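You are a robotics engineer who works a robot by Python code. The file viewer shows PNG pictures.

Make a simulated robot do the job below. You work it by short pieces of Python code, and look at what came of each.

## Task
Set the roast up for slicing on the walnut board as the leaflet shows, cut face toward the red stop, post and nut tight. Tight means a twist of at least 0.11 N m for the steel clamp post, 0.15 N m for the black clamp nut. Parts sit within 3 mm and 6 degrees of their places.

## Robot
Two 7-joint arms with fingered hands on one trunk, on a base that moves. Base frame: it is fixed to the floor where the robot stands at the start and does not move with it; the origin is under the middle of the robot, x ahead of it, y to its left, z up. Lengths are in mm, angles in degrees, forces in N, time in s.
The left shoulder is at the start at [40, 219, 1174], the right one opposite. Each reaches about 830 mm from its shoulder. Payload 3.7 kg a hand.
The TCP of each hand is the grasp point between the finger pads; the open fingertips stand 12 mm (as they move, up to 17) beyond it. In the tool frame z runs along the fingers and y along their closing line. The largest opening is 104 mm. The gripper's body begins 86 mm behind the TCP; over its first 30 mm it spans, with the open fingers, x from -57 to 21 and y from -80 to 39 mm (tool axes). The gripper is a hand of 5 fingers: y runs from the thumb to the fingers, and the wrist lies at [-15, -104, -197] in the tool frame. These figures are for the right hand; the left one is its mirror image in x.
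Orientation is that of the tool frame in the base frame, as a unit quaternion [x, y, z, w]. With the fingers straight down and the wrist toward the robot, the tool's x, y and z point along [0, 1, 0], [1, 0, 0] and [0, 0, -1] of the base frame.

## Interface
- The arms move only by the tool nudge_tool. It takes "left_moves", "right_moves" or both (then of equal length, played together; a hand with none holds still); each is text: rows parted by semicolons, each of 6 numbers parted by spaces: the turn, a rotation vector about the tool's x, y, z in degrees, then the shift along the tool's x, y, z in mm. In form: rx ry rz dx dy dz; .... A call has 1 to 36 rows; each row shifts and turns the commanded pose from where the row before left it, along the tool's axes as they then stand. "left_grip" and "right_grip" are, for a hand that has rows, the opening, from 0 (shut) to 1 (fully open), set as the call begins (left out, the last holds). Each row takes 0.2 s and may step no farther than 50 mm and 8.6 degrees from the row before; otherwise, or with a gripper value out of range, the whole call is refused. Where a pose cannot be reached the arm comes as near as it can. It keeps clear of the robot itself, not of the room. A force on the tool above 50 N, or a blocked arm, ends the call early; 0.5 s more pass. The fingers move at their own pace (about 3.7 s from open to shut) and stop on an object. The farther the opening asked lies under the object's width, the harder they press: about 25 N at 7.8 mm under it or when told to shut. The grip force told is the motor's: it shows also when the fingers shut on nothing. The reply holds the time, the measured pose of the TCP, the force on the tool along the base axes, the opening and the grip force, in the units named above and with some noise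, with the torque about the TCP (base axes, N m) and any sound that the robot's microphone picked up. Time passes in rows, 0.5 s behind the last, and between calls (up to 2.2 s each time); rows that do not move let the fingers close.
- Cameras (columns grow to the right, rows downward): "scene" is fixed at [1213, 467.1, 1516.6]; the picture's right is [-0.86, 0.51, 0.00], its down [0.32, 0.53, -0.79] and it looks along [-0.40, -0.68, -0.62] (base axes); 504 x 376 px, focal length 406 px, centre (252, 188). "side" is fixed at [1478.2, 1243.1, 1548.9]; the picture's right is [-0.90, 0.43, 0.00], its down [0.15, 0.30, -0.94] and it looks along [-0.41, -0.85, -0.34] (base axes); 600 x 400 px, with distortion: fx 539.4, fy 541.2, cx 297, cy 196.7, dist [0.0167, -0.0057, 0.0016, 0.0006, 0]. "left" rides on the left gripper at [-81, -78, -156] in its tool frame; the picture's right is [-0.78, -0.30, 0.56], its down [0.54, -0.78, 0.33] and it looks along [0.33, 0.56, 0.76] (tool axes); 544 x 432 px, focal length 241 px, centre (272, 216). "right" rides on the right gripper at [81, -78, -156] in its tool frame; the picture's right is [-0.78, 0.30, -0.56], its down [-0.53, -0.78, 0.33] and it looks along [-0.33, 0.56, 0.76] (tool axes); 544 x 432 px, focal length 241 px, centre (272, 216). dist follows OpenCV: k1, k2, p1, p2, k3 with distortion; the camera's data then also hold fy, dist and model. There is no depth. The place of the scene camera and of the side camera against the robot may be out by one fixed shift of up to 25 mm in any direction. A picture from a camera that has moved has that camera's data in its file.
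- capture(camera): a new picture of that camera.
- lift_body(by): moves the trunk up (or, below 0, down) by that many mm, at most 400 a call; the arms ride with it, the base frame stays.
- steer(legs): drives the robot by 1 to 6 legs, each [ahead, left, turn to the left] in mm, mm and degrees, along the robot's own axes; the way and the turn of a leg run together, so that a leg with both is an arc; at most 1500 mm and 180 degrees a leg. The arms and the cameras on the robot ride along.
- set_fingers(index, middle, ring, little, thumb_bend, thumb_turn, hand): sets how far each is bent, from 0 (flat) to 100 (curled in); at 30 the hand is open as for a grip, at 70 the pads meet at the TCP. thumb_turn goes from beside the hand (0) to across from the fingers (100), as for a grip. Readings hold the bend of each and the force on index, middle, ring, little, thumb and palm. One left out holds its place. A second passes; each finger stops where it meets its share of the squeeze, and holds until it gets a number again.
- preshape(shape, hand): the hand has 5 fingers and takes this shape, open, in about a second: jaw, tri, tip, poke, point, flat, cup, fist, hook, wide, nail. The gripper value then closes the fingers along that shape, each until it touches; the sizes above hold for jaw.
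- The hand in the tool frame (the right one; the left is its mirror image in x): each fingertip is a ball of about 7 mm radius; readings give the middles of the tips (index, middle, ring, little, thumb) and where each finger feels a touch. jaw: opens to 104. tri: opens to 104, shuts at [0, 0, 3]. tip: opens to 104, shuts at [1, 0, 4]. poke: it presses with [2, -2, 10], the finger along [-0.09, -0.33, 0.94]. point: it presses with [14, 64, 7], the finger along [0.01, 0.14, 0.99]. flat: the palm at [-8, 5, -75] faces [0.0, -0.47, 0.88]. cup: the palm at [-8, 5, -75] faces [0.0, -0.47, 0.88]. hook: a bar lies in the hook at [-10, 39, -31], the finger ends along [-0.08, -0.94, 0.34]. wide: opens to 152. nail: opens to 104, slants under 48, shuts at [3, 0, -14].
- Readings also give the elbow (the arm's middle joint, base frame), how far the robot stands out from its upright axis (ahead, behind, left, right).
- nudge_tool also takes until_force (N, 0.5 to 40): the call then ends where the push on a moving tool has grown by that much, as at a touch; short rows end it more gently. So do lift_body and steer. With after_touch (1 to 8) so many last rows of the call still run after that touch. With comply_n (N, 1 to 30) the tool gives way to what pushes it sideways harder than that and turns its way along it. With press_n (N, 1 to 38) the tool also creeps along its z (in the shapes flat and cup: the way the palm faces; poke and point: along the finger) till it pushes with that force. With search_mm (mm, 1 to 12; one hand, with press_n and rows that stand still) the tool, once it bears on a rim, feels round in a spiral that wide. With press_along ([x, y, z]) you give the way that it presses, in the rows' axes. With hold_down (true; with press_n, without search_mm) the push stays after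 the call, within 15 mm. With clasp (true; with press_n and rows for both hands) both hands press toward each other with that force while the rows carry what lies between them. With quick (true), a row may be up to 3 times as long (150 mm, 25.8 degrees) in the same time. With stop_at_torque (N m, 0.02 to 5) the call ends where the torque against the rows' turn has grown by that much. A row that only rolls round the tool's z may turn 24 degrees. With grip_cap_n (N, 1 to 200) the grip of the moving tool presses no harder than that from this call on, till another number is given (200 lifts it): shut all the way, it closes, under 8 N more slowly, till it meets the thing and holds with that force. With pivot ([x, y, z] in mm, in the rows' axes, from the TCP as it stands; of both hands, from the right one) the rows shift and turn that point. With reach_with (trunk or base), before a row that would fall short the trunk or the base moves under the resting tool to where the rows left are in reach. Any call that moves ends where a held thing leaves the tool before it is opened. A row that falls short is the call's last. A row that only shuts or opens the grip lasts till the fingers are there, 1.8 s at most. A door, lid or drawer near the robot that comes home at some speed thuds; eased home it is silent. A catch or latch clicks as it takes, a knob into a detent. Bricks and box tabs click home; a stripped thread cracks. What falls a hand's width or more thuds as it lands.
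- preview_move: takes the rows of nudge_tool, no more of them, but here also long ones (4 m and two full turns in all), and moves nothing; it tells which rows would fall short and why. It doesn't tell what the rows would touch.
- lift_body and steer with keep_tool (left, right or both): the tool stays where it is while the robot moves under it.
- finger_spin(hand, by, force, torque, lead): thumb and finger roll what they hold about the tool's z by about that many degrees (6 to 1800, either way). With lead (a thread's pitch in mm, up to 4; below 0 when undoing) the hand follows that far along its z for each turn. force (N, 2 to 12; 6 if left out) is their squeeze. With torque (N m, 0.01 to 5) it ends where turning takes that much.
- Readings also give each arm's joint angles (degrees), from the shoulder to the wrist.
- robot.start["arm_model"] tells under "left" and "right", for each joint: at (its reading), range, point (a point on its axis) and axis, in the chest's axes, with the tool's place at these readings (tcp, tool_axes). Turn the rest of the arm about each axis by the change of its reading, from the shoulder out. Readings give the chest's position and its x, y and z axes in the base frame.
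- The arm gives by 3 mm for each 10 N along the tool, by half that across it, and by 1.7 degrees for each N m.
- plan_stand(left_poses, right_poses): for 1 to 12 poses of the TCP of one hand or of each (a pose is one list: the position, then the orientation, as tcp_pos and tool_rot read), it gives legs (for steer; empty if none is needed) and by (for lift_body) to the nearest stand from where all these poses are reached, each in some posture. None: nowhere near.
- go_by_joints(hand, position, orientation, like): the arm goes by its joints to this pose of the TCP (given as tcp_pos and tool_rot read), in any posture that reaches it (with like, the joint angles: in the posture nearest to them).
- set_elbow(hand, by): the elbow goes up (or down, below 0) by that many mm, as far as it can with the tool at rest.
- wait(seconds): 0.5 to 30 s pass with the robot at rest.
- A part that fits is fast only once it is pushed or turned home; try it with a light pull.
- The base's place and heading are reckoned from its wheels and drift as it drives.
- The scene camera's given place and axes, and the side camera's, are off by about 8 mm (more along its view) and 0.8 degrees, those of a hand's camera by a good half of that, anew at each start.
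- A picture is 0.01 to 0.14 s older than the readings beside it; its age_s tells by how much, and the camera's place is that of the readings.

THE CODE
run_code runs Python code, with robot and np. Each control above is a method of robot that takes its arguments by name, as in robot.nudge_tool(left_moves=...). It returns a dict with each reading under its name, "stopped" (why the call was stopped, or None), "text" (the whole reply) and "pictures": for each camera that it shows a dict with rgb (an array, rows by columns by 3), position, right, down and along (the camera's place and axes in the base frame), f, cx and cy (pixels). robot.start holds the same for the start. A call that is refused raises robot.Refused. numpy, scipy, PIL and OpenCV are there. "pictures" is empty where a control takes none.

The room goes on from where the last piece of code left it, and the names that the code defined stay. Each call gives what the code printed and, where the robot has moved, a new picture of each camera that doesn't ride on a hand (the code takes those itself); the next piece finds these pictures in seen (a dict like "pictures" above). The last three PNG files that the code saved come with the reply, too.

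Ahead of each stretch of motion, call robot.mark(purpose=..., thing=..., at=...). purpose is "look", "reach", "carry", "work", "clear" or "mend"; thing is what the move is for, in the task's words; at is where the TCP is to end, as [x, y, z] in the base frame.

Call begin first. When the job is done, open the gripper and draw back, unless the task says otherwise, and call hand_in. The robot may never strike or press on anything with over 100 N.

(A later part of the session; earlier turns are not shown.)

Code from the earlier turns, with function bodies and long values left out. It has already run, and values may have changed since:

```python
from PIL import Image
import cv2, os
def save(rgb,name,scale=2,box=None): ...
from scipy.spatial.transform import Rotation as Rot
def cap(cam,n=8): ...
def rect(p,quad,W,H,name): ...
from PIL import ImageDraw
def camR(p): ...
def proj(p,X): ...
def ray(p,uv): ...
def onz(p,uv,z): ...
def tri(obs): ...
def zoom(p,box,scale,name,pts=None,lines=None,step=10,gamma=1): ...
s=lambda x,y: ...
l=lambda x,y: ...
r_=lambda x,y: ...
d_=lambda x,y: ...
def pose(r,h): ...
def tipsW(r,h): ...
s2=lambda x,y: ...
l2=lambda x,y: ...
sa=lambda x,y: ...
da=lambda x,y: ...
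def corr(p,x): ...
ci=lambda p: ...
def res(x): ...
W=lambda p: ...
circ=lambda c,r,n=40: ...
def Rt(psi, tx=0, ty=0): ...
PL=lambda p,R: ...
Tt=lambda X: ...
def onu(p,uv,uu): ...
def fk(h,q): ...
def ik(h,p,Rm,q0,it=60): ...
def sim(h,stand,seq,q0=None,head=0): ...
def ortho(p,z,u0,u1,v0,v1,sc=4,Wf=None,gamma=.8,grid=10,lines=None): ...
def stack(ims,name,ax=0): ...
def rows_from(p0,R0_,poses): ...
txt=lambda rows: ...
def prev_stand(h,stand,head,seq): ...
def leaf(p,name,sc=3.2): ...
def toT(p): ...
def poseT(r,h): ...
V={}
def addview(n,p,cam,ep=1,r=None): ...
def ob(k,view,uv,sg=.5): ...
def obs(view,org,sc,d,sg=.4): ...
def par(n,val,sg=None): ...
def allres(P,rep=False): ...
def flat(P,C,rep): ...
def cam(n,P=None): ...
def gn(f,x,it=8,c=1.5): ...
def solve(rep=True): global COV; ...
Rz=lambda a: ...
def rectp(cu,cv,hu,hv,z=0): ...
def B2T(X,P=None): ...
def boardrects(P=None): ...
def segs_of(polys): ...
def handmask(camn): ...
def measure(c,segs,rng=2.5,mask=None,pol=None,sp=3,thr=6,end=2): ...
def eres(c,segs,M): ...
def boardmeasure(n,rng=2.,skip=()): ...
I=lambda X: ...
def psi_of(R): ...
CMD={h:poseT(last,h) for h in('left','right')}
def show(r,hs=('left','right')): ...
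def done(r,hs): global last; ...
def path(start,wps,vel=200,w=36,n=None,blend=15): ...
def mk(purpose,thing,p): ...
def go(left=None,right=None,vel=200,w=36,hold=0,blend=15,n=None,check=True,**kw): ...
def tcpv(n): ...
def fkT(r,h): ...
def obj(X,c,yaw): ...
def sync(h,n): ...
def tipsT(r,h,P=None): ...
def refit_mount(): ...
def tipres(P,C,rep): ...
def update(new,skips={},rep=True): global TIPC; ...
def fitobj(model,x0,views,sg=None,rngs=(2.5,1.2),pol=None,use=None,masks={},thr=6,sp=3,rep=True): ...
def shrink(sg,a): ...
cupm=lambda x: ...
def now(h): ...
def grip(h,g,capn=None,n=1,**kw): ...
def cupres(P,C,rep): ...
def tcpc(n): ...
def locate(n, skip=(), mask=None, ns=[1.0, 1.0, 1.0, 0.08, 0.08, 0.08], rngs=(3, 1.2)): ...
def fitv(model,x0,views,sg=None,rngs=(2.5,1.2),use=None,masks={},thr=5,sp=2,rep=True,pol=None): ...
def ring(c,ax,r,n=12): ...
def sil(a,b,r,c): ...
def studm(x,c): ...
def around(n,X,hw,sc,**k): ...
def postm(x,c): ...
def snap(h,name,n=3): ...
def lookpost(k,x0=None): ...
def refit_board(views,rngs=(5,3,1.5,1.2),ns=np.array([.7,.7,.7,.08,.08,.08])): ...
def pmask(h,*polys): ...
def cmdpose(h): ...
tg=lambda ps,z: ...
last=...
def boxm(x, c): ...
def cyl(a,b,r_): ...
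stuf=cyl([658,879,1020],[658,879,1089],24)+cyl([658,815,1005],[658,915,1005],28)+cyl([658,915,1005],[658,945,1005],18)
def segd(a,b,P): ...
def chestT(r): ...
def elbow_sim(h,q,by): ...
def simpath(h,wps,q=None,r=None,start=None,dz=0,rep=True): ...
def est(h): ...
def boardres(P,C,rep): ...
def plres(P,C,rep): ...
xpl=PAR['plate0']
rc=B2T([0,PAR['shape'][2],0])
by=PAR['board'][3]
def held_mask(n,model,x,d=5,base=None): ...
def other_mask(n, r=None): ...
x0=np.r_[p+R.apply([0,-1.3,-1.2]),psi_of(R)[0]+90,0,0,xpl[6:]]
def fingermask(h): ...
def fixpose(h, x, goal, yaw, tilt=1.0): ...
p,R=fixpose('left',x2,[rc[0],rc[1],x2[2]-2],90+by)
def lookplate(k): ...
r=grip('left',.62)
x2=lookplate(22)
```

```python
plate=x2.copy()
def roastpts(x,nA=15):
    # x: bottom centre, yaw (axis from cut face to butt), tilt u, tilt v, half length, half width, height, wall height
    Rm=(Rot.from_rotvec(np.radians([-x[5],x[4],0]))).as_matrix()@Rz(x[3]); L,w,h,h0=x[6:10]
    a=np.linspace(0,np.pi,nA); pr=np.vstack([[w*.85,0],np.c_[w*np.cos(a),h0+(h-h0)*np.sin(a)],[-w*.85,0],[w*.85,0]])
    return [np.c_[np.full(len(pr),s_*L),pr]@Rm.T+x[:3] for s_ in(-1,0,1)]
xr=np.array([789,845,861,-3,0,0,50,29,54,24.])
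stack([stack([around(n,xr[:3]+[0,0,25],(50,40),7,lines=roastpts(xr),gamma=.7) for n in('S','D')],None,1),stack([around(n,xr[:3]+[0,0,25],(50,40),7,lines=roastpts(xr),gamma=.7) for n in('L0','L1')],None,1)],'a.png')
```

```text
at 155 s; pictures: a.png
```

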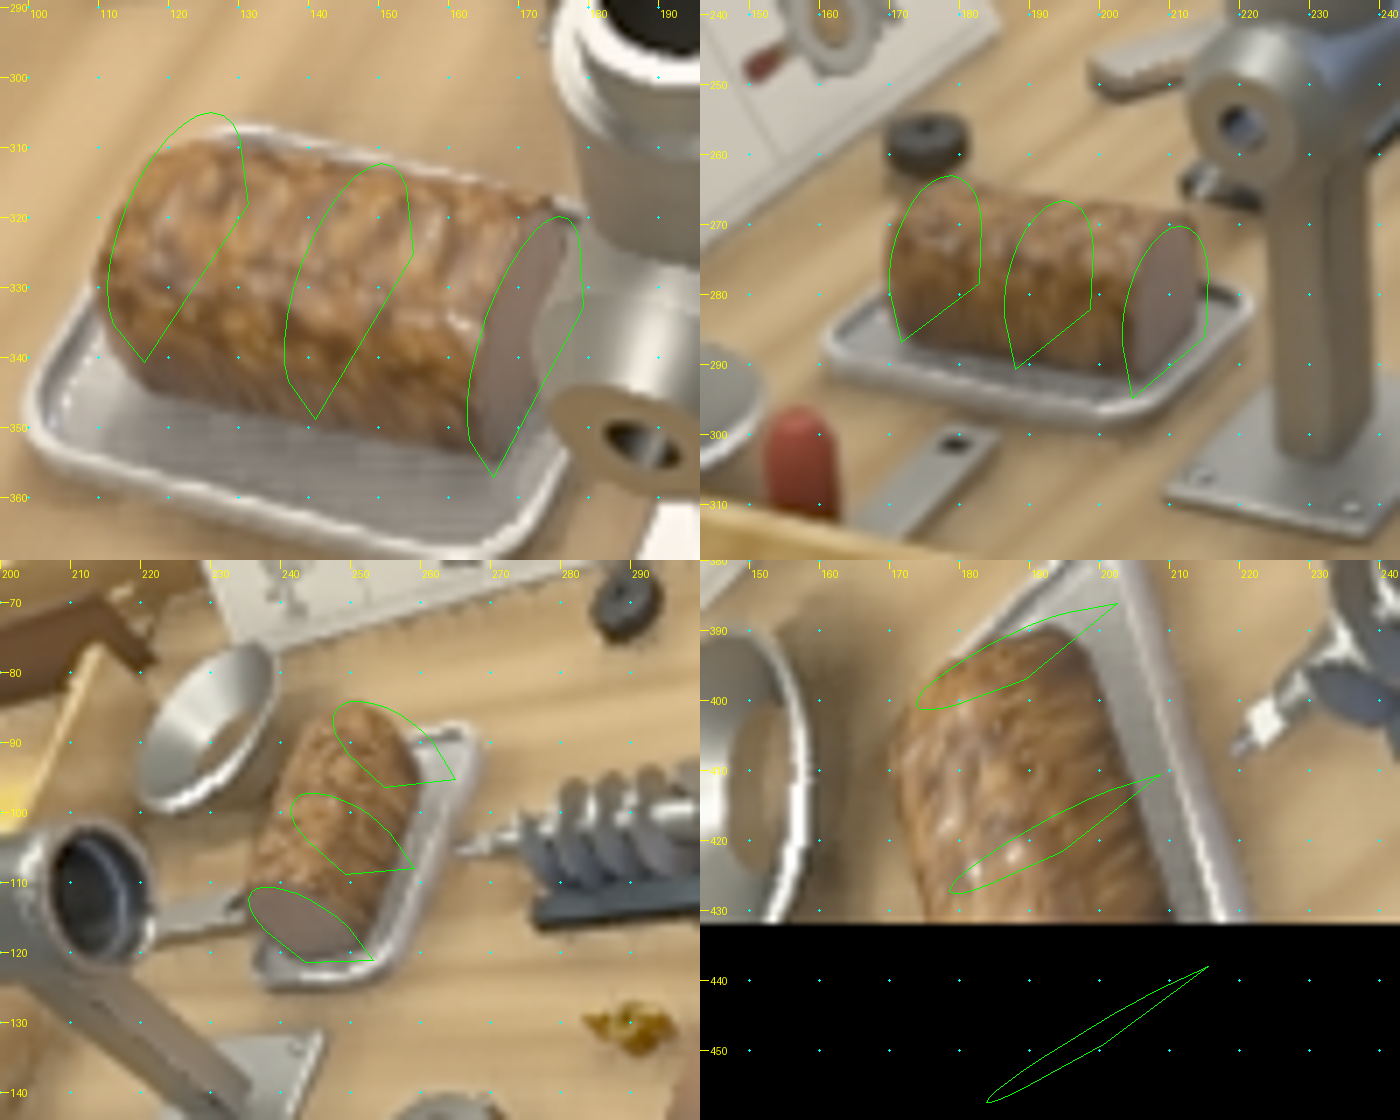

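```python
def rq(n,quad,sc=4):
    M=cv2.getPerspectiveTransform(np.float32(quad)-.5,np.float32([[0,0],[300*sc,0],[300*sc,160*sc],[0,160*sc]])+20)
    im=Image.fromarray(cv2.warpPerspective((255*(V[n]['p']['rgb']/255.)**.6).astype(np.uint8),M,(300*sc+40,160*sc+40),flags=cv2.INTER_CUBIC));d=ImageDraw.Draw(im)
    for a in range(-150,151,10): d.line([20+(150-a)*sc,0,20+(150-a)*sc,30],fill='blue');d.text((22+(150-a)*sc,30),str(a),fill='yellow');d.point([20+(150-a)*sc,340],fill='cyan')
    return im
stack([rq('R1',np.array([[793,134],[1165,385],[1086,567],[724,353]])/6+[30,0]),rq('L18',np.array([[300,333],[294,242],[374,249],[401,343]])/2)],'a.png')
ro=np.array([789,846.5,890])
for dz,tx,ty in((0,0,-18),(50,0,-18),(50,-12,-15),(0,-12,-18),(50,0,-25),(50,0,-10)):
    print(dz,tx,ty,Rt(-86,tx,ty).apply([15,-104,-197]));simpath('left',[(rc+[0,0,90+dz],Rt(0)),([760,560,1050],Rt(-50)),([800,720,1040],Rt(-78,tx,ty)),(ro+[0,0,100],Rt(-86,tx,ty)),(ro,Rt(-86,tx,ty))],dz=dz)
```

```text
0 0 -18 [ 67.7  108.99 182.72]
[667. 456. 978.] e 0.0 [ 112.   17. -111.  127.   67.  -86.  125.] elb [ 669.  720. 1289.] axis dist upper/fore/hand/cam [207. 216. 345. 353.] jm 17
[ 760  560 1050] e 0.0 [ 121.   56. -114.  119.   89.  -51.   29.] elb [ 595.  921. 1270.] axis dist upper/fore/hand/cam [181. 176. 245. 261.] jm 14
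[ 800  720 1040] e 0.2 [ 108.   65. -107.   78.  137.  -80.  -49.] elb [ 581.  951. 1218.] axis dist upper/fore/hand/cam [150. 131. 149. 165.] jm 27
[789. 846. 990.] e 0.1 [ 102.   70. -109.   63.  137.  -94.  -74.] elb [ 564.  967. 1197.] axis dist upper/fore/hand/cam [147. 115. 103. 110.] jm 21
[789. 846. 890.] e 0.0 [  89.   67. -111.   59.  141.  -84.  -85.] elb [ 578.  956. 1167.] axis dist upper/fore/hand/cam [115.  70. 104.  80.] jm 22
50 0 -18 [ 67.7  108.99 182.72]
[ 667.  456. 1028.] e 0.0 [ 112.   17. -111.  127.   67.  -86.  125.] elb [ 669.  720. 1339.] axis dist upper/fore/hand/cam [244. 254. 347. 366.] jm 17
[ 760  560 1050] e 0.0 [ 120.   55. -122.  120.   81.  -43.   34.] elb [ 602.  916. 1314.] axis dist upper/fore/hand/cam [221. 203. 245. 261.] jm 14
[ 800  720 1040] e 0.3 [ 105.   65. -113.   79.  139.  -74.  -54.] elb [ 583.  950. 1259.] axis dist upper/fore/hand/cam [186. 156. 149. 165.] jm 25
[789. 846. 990.] e 0.1 [  98.   68. -114.   62.  140.  -88.  -80.] elb [ 570.  963. 1237.] axis dist upper/fore/hand/cam [176. 136. 103. 110.] jm 24
[789. 846. 890.] e 0.0 [  83.   63. -115.   53.  146.  -80.  -92.] elb [ 592.  942. 1199.] axis dist upper/fore/hand/cam [128.  80. 104.  80.] jm 18
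50 -12 -15 [ 55.52 144.71 160.71]
[ 667.  456. 1028.] e 0.0 [ 112.   17. -111.  127.   67.  -86.  125.] elb [ 669.  720. 1339.] axis dist upper/fore/hand/cam [244. 254. 347. 366.] jm 17
[ 760  560 1050] e 0.0 [ 120.   55. -122.  120.   81.  -43.   34.] elb [ 602.  916. 1314.] axis dist upper/fore/hand/cam [221. 203. 245. 261.] jm 14
[ 800  720 1040] e 0.0 [ 101.   70. -110.   81.  147.  -69.  -65.] elb [ 561.  969. 1245.] axis dist upper/fore/hand/cam [187. 137. 146. 127.] jm 17
[789. 846. 990.] e 0.1 [  93.   71. -111.   58.  151.  -89.  -90.] elb [ 561.  970. 1226.] axis dist upper/fore/hand/cam [173. 130. 103.  95.] jm 13
[789. 846. 890.] e 0.0 [  77.   63. -112.   47.  158.  -85. -104.] elb [ 587.  944. 1184.] axis dist upper/fore/hand/cam [119.  76. 104.  75.] jm 6
0 -12 -18 [ 65.21 144.62 157.11]
[667. 456. 978.] e 0.0 [ 112.   17. -111.  127.   67.  -86.  125.] elb [ 669.  720. 1289.] axis dist upper/fore/hand/cam [207. 216. 345. 353.] jm 17
[ 760  560 1050] e 0.0 [ 121.   56. -114.  119.   89.  -51.   29.] elb [ 595.  921. 1270.] axis dist upper/fore/hand/cam [181. 176. 245. 261.] jm 14
[ 800  720 1040] e 0.3 [ 103.   69. -105.   78.  146.  -77.  -58.] elb [ 566.  966. 1202.] axis dist upper/fore/hand/cam [150. 114. 147. 132.] jm 18
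[789. 846. 990.] e 0.1 [  96.   70. -106.   56.  148.  -97.  -83.] elb [ 564.  968. 1185.] axis dist upper/fore/hand/cam [140. 109. 103. 103.] jm 16
[789. 846. 890.] e 0.0 [  82.   65. -108.   49.  153.  -90.  -96.] elb [ 582.  952. 1150.] axis dist upper/fore/hand/cam [100.  65. 104.  84.] jm 11
50 0 -25 [ 89.36 110.5  172.2 ]
[ 667.  456. 1028.] e 0.0 [ 112.   17. -111.  127.   67.  -86.  125.] elb [ 669.  720. 1339.] axis dist upper/fore/hand/cam [244. 254. 347. 366.] jm 17
[ 760  560 1050] e 0.0 [ 120.   55. -122.  120.   81.  -43.   34.] elb [ 602.  916. 1314.] axis dist upper/fore/hand/cam [221. 203. 245. 261.] jm 14
[ 800  720 1040] e 0.0 [ 102.   61. -112.   72.  143.  -80.  -54.] elb [ 598.  936. 1255.] axis dist upper/fore/hand/cam [174. 151. 149. 175.] jm 21
[789. 846. 990.] e 0.1 [  94.   63. -113.   52.  143.  -95.  -80.] elb [ 593.  943. 1231.] axis dist upper/fore/hand/cam [156. 128. 103. 127.] jm 20
[789. 846. 890.] e 0.1 [  79.   56. -113.   41.  148.  -90.  -91.] elb [ 614.  916. 1182.] axis dist upper/fore/hand/cam [ 99.  67. 104. 100.] jm 16
50 0 -10 [ 41.61 107.16 191.4 ]
[ 667.  456. 1028.] e 0.0 [ 112.   17. -111.  127.   67.  -86.  125.] elb [ 669.  720. 1339.] axis dist upper/fore/hand/cam [244. 254. 347. 366.] jm 17
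[ 760  560 1050] e 0.0 [ 120.   55. -122.  120.   81.  -43.   34.] elb [ 602.  916. 1314.] axis dist upper/fore/hand/cam [221. 203. 245. 261.] jm 14
[ 800  720 1040] e 0.2 [ 109.   69. -114.   87.  133.  -67.  -53.] elb [ 566.  964. 1262.] axis dist upper/fore/hand/cam [197. 159. 148. 152.] jm 25
[789. 846. 990.] e 0.1 [ 102.   74. -116.   71.  137.  -80.  -81.] elb [ 544.  982. 1241.] axis dist upper/fore/hand/cam [195. 139. 103.  90.] jm 27
[789. 846. 890.] e 0.0 [  87.   69. -118.   64.  144.  -70.  -93.] elb [ 568.  965. 1212.] axis dist upper/fore/hand/cam [158.  86. 104.  57.] jm 20
at 155 s; pictures: a.png
```

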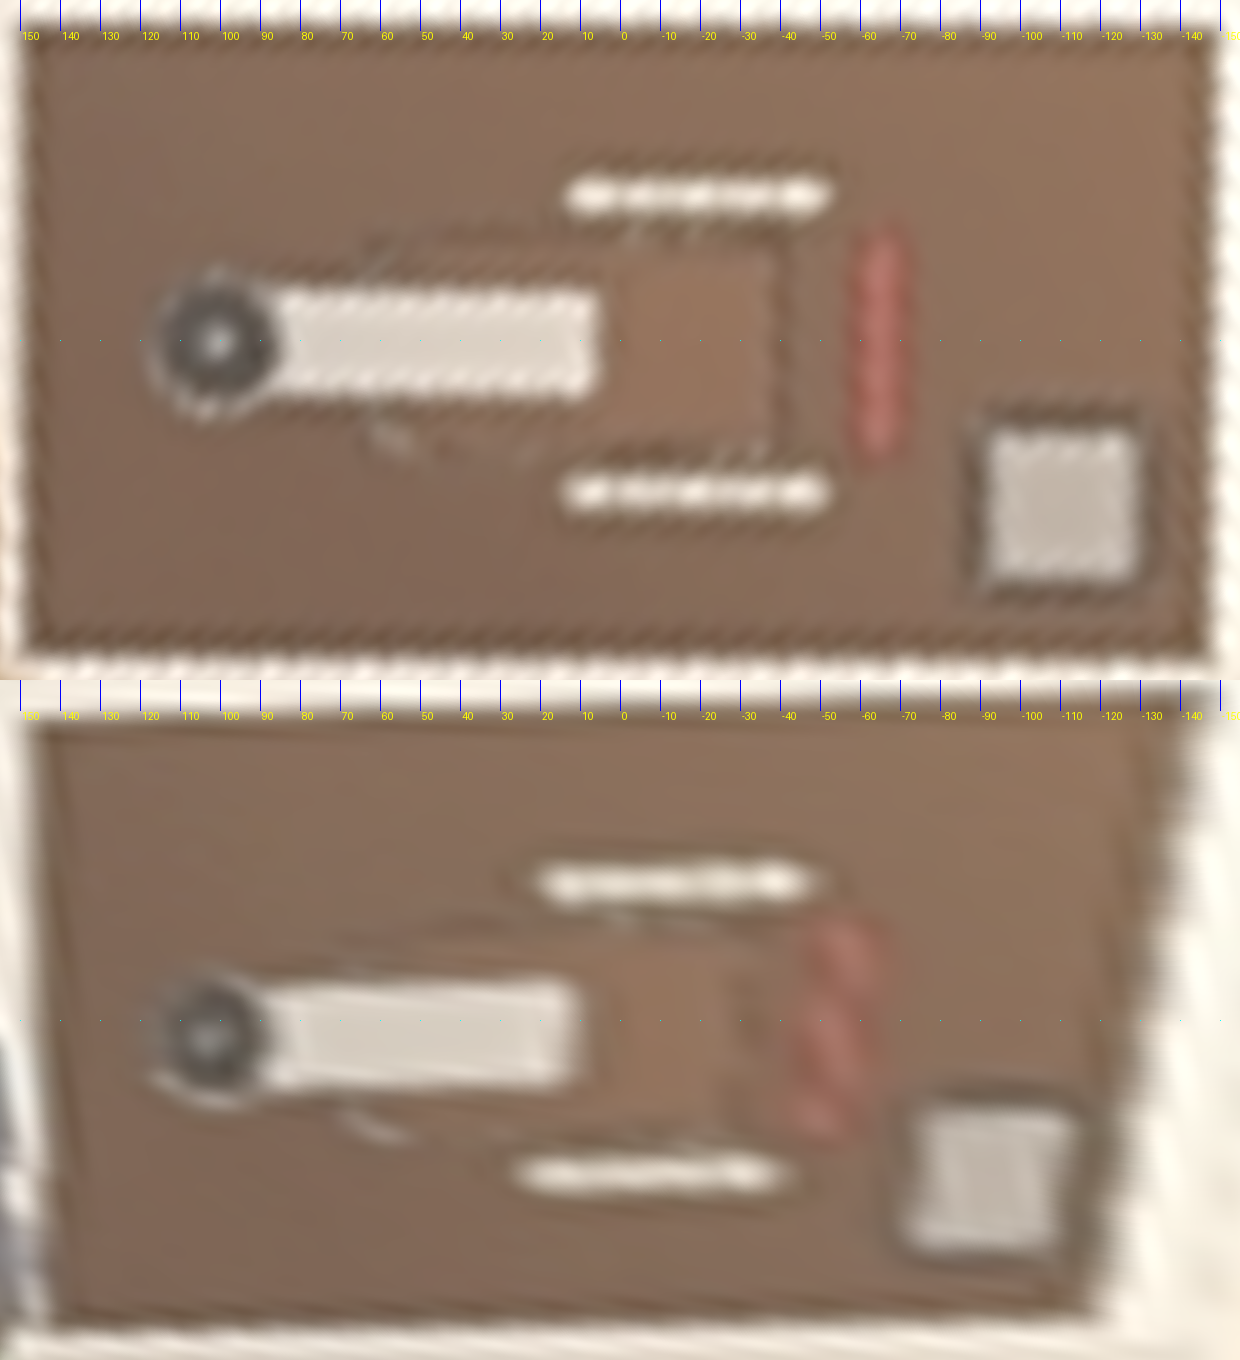

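```python
z0=last['chest position'][2]
r=robot.lift_body(by=50); done(r,['left','right'])
CMD['left']=est('left');CMD['right']=est('right');print(CMD['left'][0],CMD['right'][0])
mk('reach','roast',ro)
RG=Rt(-86,0,-15)
wp=[(CMD['left'][0]+[10,0,55],Rt(-5)),([765,530,1050],Rt(-50)),([800,720,1040],Rt(-80,0,-15)),(ro+[0,0,105],RG)]
simpath('left',wp+[(ro,RG)])
r=go(left=wp,left_grip=1,vel=180)
r=done(robot.preshape(shape='jaw',hand='left'),['left'])
snap('left','L23');snap('right','R23');snap('scene','S23');snap('side','D23');locate('R23',(1,5))
xr=np.array([789,846.5,862,4,0,0,50,27,53,24.])
zoom(cam('L23'),(0,0,544,432),2,'l.png',lines=roastpts(xr),step=50)
zoom(cam('R23'),(0,0,300,300),3,'r.png',lines=boardrects(),step=50)
```

```text
t 156.6 stopped None chest z 1226.8 {}
left [669.02 455.76 951.3 ] [-2.28 -0.67  0.48] cmd [668.12 454.97 902.4 ] [-2.28 -0.67  0.48] 
   F [-0.01  0.28 -0.8 ] T [0.04 0.01 0.02] w 65.1 g 0.0 [0.1, 0.1, 0.0, 0.0, 0.0, 0.0] 
   q [103.5, 14.6, -120.0, 125.4, 53.5, -83.7, 130.3] elb [ 681.  701. 1294.]
right [ 661.56  195.09 1045.2 ] [18.29 -0.1  -0.06] cmd [ 660.  200. 1000.] [18.  0.  0.] 
   F [ 0.85 -0.27  0.9 ] T [-0.02 -0.01  0.02] w 43.6 g 0.0 [0.0, 0.0, 0.0, 0.1, 0.0, 0.0] 
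   q [89.7, 67.8, -86.4, 122.0, -103.7, 58.7, -154.2] elb [ 328.  -21. 1228.]
[669.13 455.51 951.05] [ 661.74  194.97 1045.71]
[ 679.  456. 1006.] e 0.0 [ 111.   19. -115.  126.   62.  -81.  121.] elb [ 672.  728. 1327.] axis dist upper/fore/hand/cam [242. 252. 346. 364.] jm 18
[ 765  530 1050] e 0.0 [ 120.   48. -123.  117.   80.  -41.   38.] elb [ 619.  886. 1329.] axis dist upper/fore/hand/cam [230. 220. 272. 286.] jm 17
[ 800  720 1040] e 0.3 [ 106.   65. -113.   81.  137.  -72.  -56.] elb [ 580.  953. 1261.] axis dist upper/fore/hand/cam [188. 158. 149. 160.] jm 24
[789. 846. 995.] e 0.1 [ 100.   71. -114.   65.  139.  -86.  -80.] elb [ 560.  971. 1240.] axis dist upper/fore/hand/cam [185. 140. 102. 106.] jm 25
[789. 846. 890.] e 0.0 [  85.   65. -116.   58.  146.  -76.  -92.] elb [ 583.  951. 1205.] axis dist upper/fore/hand/cam [140.  83. 103.  71.] jm 18
t 161.4 stopped None chest z 1227.3 {"left joints allow a turn about the tool's z of": [50.0, -240.0]}
left [791.39 847.36 997.2 ] [-86.11  -0.47 -14.97] cmd [789.  846.5 995. ] [-86.  -0. -15.] 
   F [-0.14 -0.   -0.1 ] T [ 0.01  0.   -0.01] w 98.3 g 0.1 [0.1, 0.0, 0.1, 0.0, 0.0, 0.0] 
   q [100.2, 70.2, -114.8, 64.2, 139.3, -86.2, -80.7] elb [ 558.  968. 1244.]
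t 162.3 stopped None chest z 1227.3 {}
left [791.25 847.36 997.1 ] [-86.11  -0.47 -14.97] cmd [789.  846.5 995. ] [-86.  -0. -15.] 
   F [ 0.43 -0.13  0.3 ] T [-0.01  0.01 -0.02] w 98.4 g 0.0 [0.0, 0.0, 0.1, 0.0, 0.0, 0.1] 
   q [100.2, 70.3, -114.8, 64.2, 139.3, -86.2, -80.7] elb [ 558.  968. 1244.]
R23 n [-0.05  0.24 -0.07 -0.03 -0.01 -0.06] 281 rms 0.17 tcp [ 662.18  197.95 1046.58] [18.18 -0.13 -0.14]
at 162 s; pictures: scene, side, l.png, r.png
```

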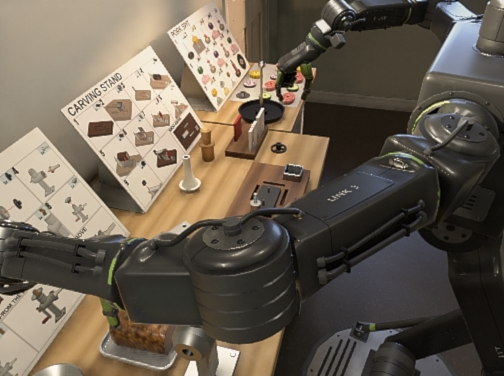

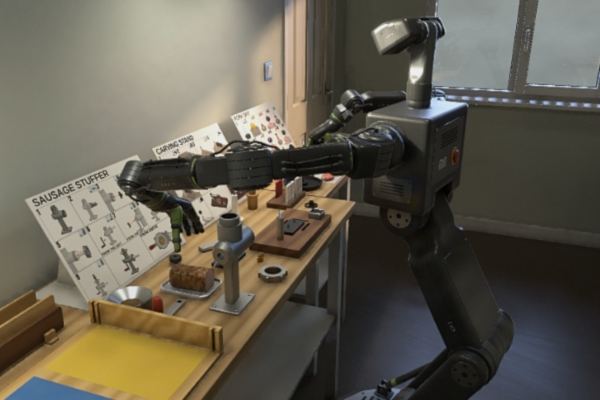

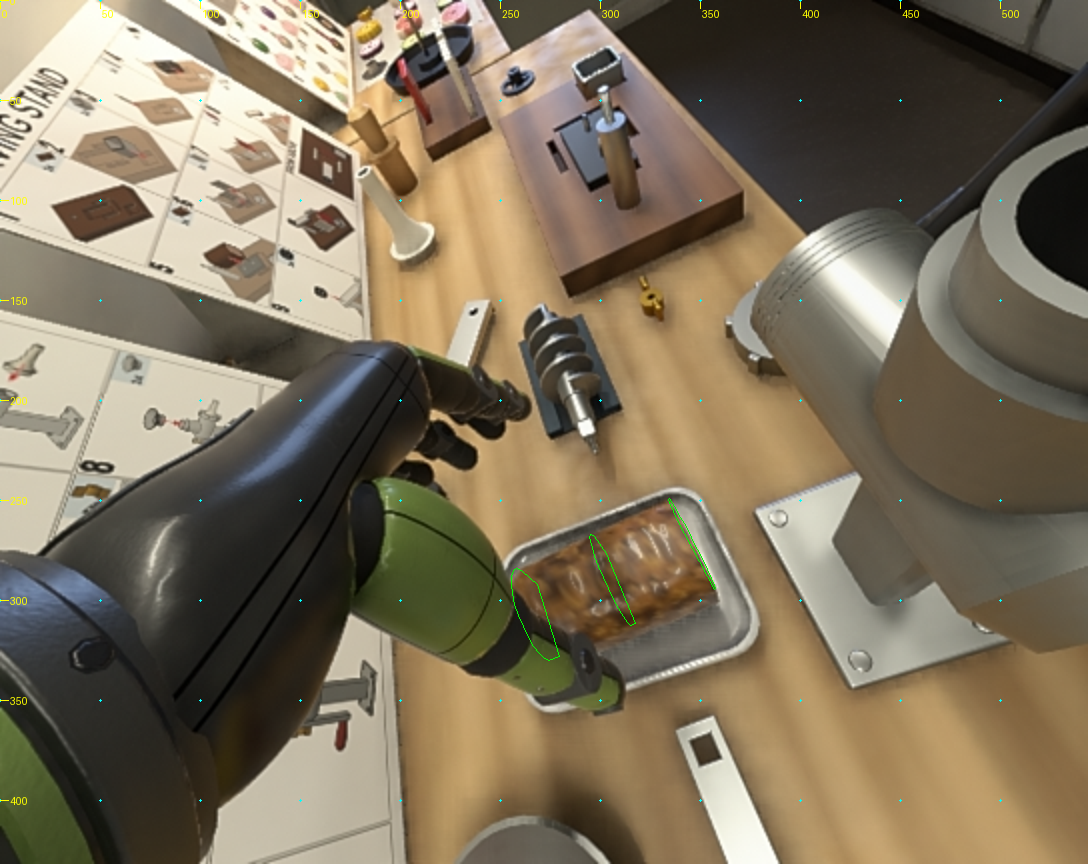

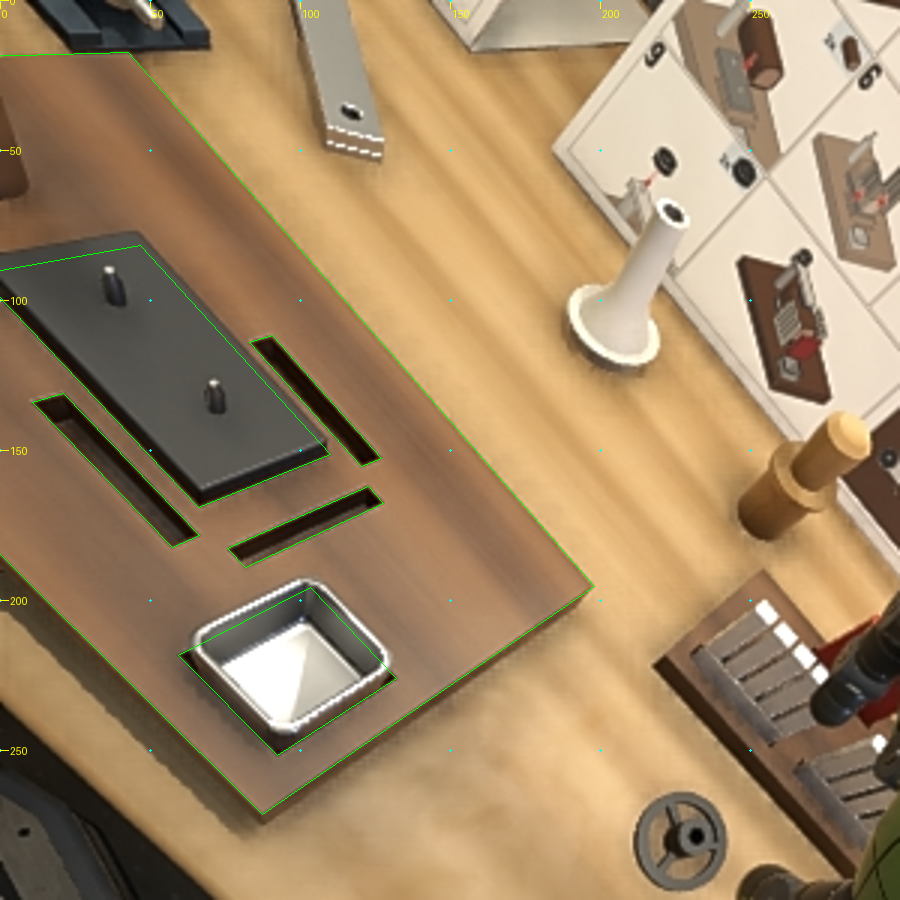

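```python
locate('L23',(1,2,3,4,5))
def roastm(x,c):
    rs=roastpts(x,11); face=segs_of([rs[0]]); ax=rs[2][0]-rs[0][0]; 
    dense=roastpts(x,61)[0]; n=np.cross(ax,dense.mean(0)-c['position']); n/=np.linalg.norm(n); d=dense-c['position']; a1=ax/np.linalg.norm(ax); d=d-np.outer(d@a1,a1); k=(d@n)/np.linalg.norm(d,axis=1)
    return np.concatenate([face,[[dense[i]+.04*ax,dense[i]+.8*ax] for i in(k.argmax(),k.argmin())]])
xr2=fitv(roastm,xr,['L23','S','D','L0','L1'],sg=[5,5,1.5,5,.01,.01,.01,3,3,5],use={'L23':[1,2,3,4,5,6,7,8,9,10,13,14],'S':[0,1,2,3,4,5,6,7,13,14],'L1':[13,14]},masks={'L23':handmask('left')*(np.arange(432)[:,None]>295)})
stack([stack([around(n,xr[:3]+[0,0,25],(58,45),6,lines=list(roastm(xr2,cam(n)))+roastpts(xr2)[2:],gamma=.7) for n in ns_],None,1) for ns_ in(('S','D'),('L0','L23'))],'a.png')
_,_,J=fkT(last,'left');cm=cam('L23')['position']
arm=cyl(J[3],J[5],40)+[[J[1],J[3]],[J[3],J[5]],[J[5],cm]]+list(sil(J[3],J[5],40,cam('D23')))+list(ring(cm,cam('D23')['along'],25))
stack([zoom(cam('D23'),(100,130,280,310),4,'b.png',lines=stuf+arm,gamma=.6,step=50),zoom(cam('L23'),(340,60,544,360),3,'b.png',lines=stuf,gamma=.7,step=50)],'b.png',1)
```

```text
L23 n [ 1.04 -0.85  1.89 -0.03  0.03  0.04] 108 rms 0.32 tcp [791.3  845.75 995.03] [-86.11  -0.48 -15.04]
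fit [788.74 848.9  862.65   4.14   0.     0.    50.    26.8   56.58  31.54] +- [0.08 0.16 0.3  0.15 0.01 0.01 0.01 0.21 0.44 1.47] {'L23': (73, 0.47), 'S': (50, 0.47), 'D': (51, 0.51), 'L0': (33, 0.7), 'L1': (8, 0.42)}
at 162 s; pictures: a.png, b.png
```

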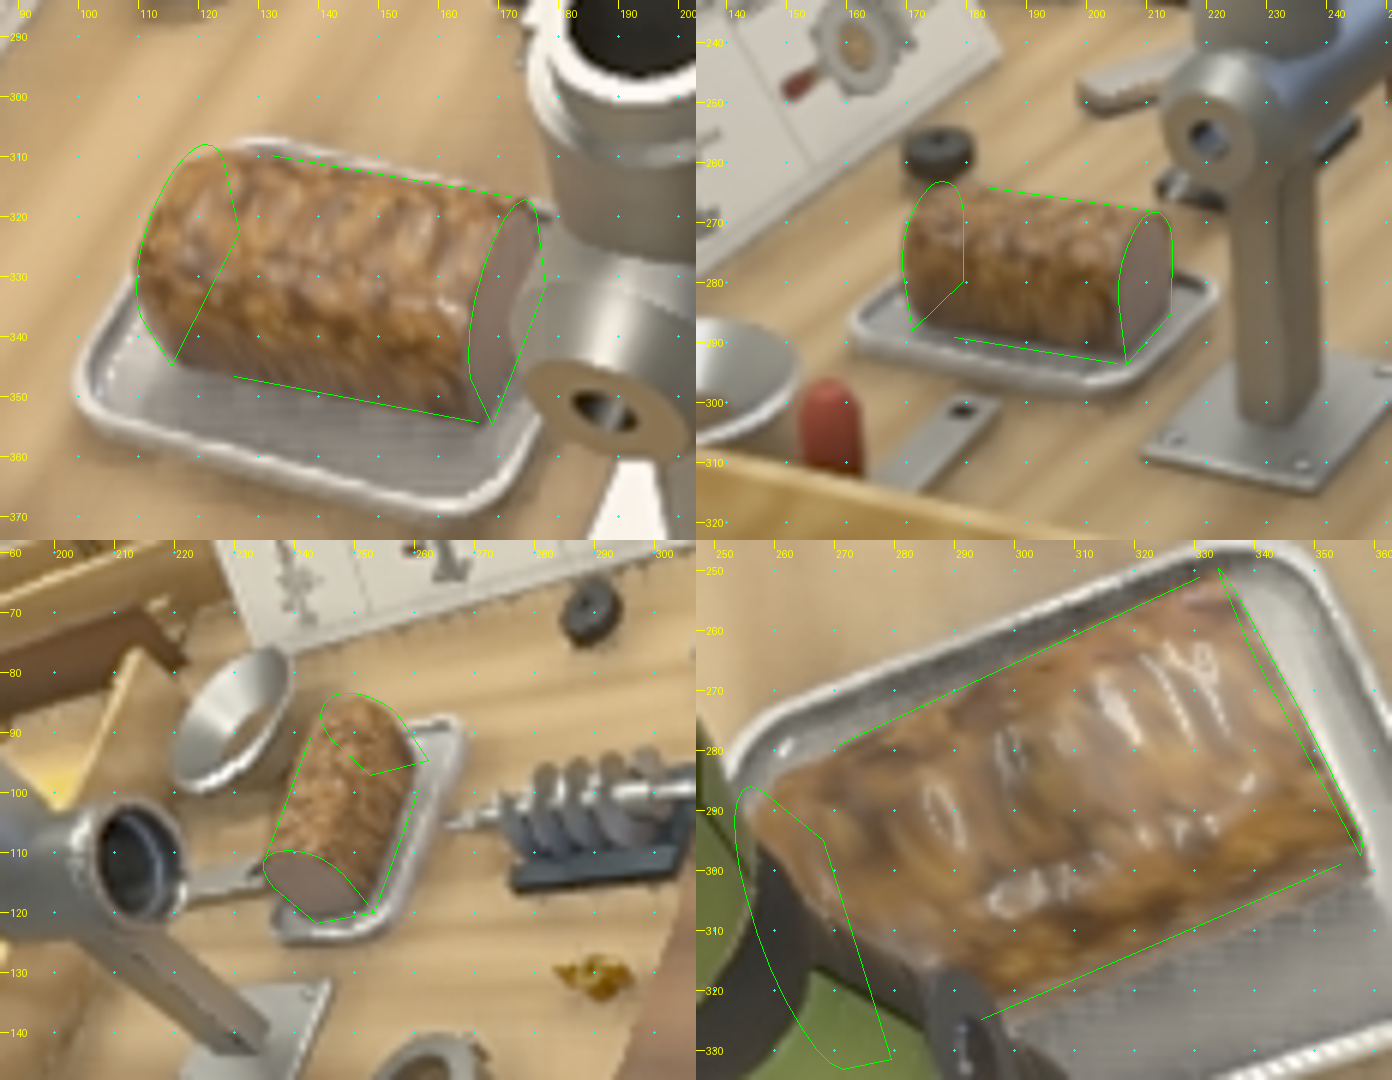

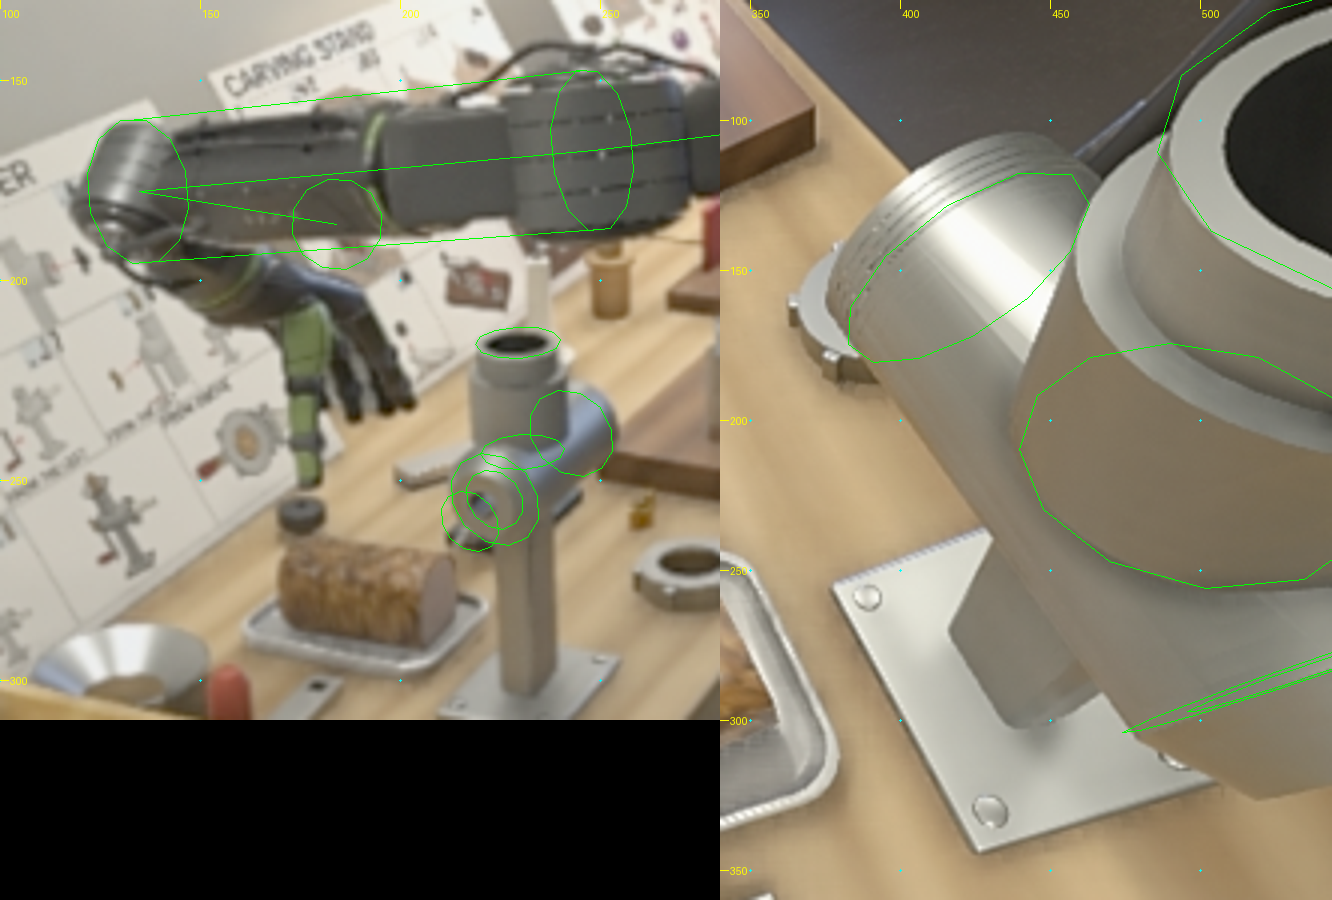

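```python
xr=xr2.copy()
CMD['left']=(CMD['left'][0]+[1.2,0,.7],RG)
g=np.array([786,848.3,892])
r=go(left=[(g+[0,0,60],RG),(g,RG)],left_grip=.74,vel=75)
print(r['left_fingertips'],est('left')[0])
snap('left','L24');snap('side','D24');locate('L24',(1,2,3,4,5))
zoom(cam('L24'),(180,150,400,350),5,'l.png',lines=list(roastm(xr,cam('L24'))),pts=tipsT(last,'left',tcpc('L24')),gamma=.7,step=20)
zoom(cam('D24'),(100,150,280,310),5,'b.png',gamma=.7,step=50)
```

```text
t 164.5 stopped None chest z 1227.3 {"left joints allow a turn about the tool's z of": [50.0, -260.0]}
left [787.17 845.87 889.2 ] [-86.11  -0.47 -14.97] cmd [786.  848.3 892. ] [-86.  -0. -15.] 
   F [-0.14 -0.14 -0.1 ] T [-0.    0.01  0.04] w 75.7 g 0.0 [0.1, 0.1, 0.0, 0.0, 0.1, 0.0] 
   q [82.9, 66.2, -112.7, 58.4, 143.9, -76.9, -91.7] elb [ 579.  952. 1203.]
[[-5.3, 45.5, 4.4], [10.8, 44.7, 4.6], [28.7, 47.3, 0.5], [43.1, 46.0, -13.9], [0.0, -45.9, 2.8]] [786.83 846.66 889.45]
L24 n [-0.   -1.68  2.36  0.04 -0.01  0.11] 77 rms 0.39 tcp [786.28 844.66 888.63] [-86.13  -0.43 -15.02]
at 165 s; pictures: scene, side, l.png, b.png
```

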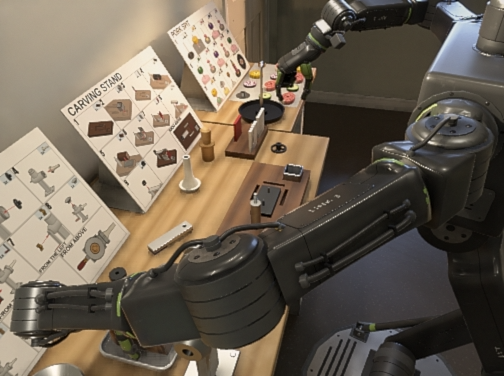

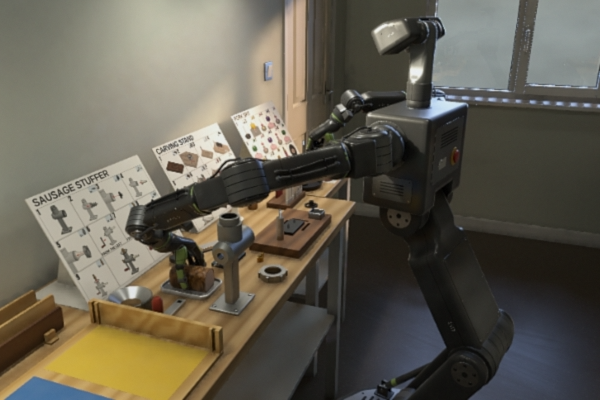

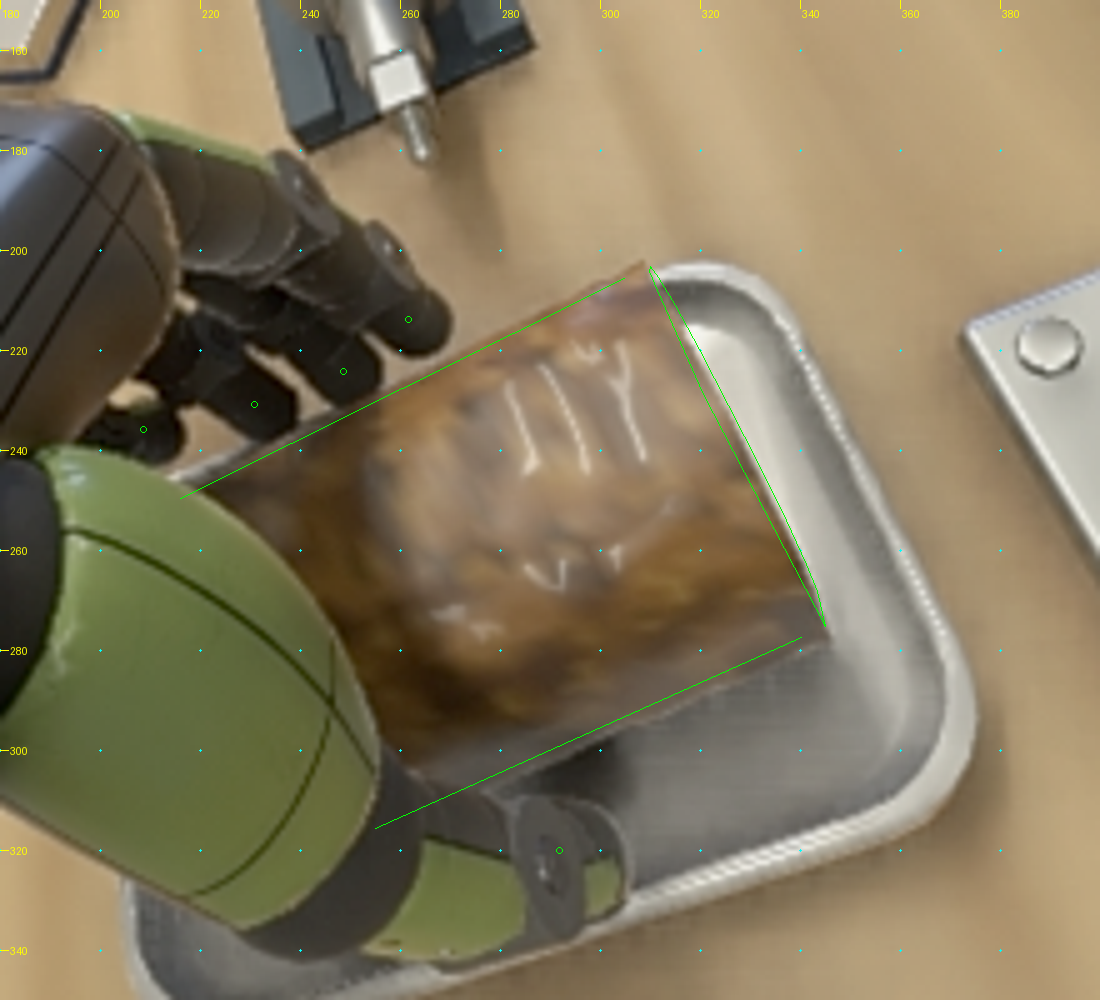

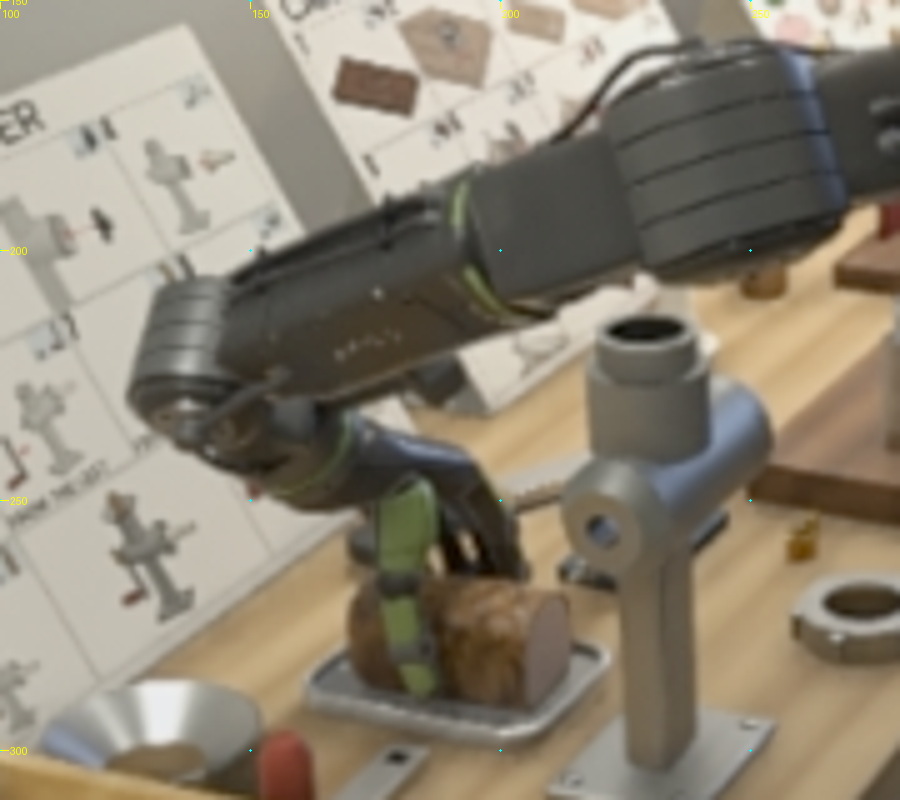

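```python
r=go(left=[(CMD['left'][0]+[-.3,2,2],RG)],left_grip=.35,grip_cap_n=20,hold=6); print(r['left_fingertips'],est('left')[0])
snap('left','L25');snap('side','D25');locate('L25',(1,2,3,4,5))
zoom(cam('L25'),(180,150,400,350),5,'l.png',lines=list(roastm(xr,cam('L25'))),pts=tipsT(last,'left',tcpc('L25')),gamma=.7,step=20)
p0=CMD['left'][0]; RP=Rt(by,0,-15)
wp=[(p0+[0,0,110],RG),([800,700,1010],Rt(-80,0,-15)),([770,480,1000],Rt(-55,0,-15)),([672,451,985],Rt(by-3,0,-15)),([668,453,948],RP)]
simpath('left',wp+[([668,453,927],RP)])
```

```text
t 166.0 stopped None chest z 1227.3 {'left_mean force': [-0.17, 0.11, -0.08], 'left_touch': [[-5.8, 26.6, 3.7], [10.9, 25.9, 4.5], [26.5, 24.7, 0.0], [42.6, 25.1, -11.5], [-0.2, -25.2, 3.7]], 'right_mean force': [0.04, -0.05, 0.06], "left joints allow a turn about the tool's z of": [50.0, -260.0]}
left [785.27 849.52 892.3 ] [-86.12  -0.41 -15.11] cmd [785.7 850.3 894. ] [-86.  -0. -15.] 
   F [-0.83 -0.86  0.5 ] T [ 0.01  0.04 -0.04] w 45.3 g 20.3 [9.5, 6.2, 2.3, 0.8, 18.7, 0.1] 
   q [83.1, 66.4, -112.6, 58.3, 143.8, -77.4, -91.7] elb [ 576.  954. 1205.]
[[-5.9, 31.0, 3.7], [10.8, 31.5, 3.6], [26.7, 31.1, 0.5], [43.2, 29.9, -12.5], [-0.2, -31.0, 3.3]] [785.56 849.08 892.09]
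L25 n [ 0.35 -1.65  3.54  0.04 -0.02  0.07] 78 rms 0.25 tcp [785.55 845.32 889.72] [-86.19  -0.49 -15.01]
[ 786.  850. 1004.] e 0.0 [  99.   72. -111.   67.  136.  -87.  -78.] elb [ 554.  977. 1238.] axis dist upper/fore/hand/cam [145.  87.  98.  71.] jm 21
[ 800  700 1010] e 0.0 [ 100.   64. -110.   82.  135.  -68.  -55.] elb [ 590.  947. 1248.] axis dist upper/fore/hand/cam [173. 135.  99. 108.] jm 28
[ 770  480 1000] e 0.0 [ 111.   40. -127.  103.  109.  -26.   14.] elb [ 651.  846. 1307.] axis dist upper/fore/hand/cam [173. 137. 160. 154.] jm 20
[672 451 985] e 0.2 [ 106.   26. -119.  132.   45.  -74.  134.] elb [ 677.  767. 1298.] axis dist upper/fore/hand/cam [215. 208. 270. 270.] jm 8
[668 453 948] e 0.0 [ 100.   23. -122.  131.   39.  -77.  140.] elb [ 685.  752. 1270.] axis dist upper/fore/hand/cam [205. 208. 317. 319.] jm 12
[668 453 927] e 0.0 [  97.   22. -123.  129.   35.  -77.  141.] elb [ 687.  747. 1254.] axis dist upper/fore/hand/cam [195. 198. 313. 313.] jm 13
at 166 s; pictures: scene, side, l.png
```

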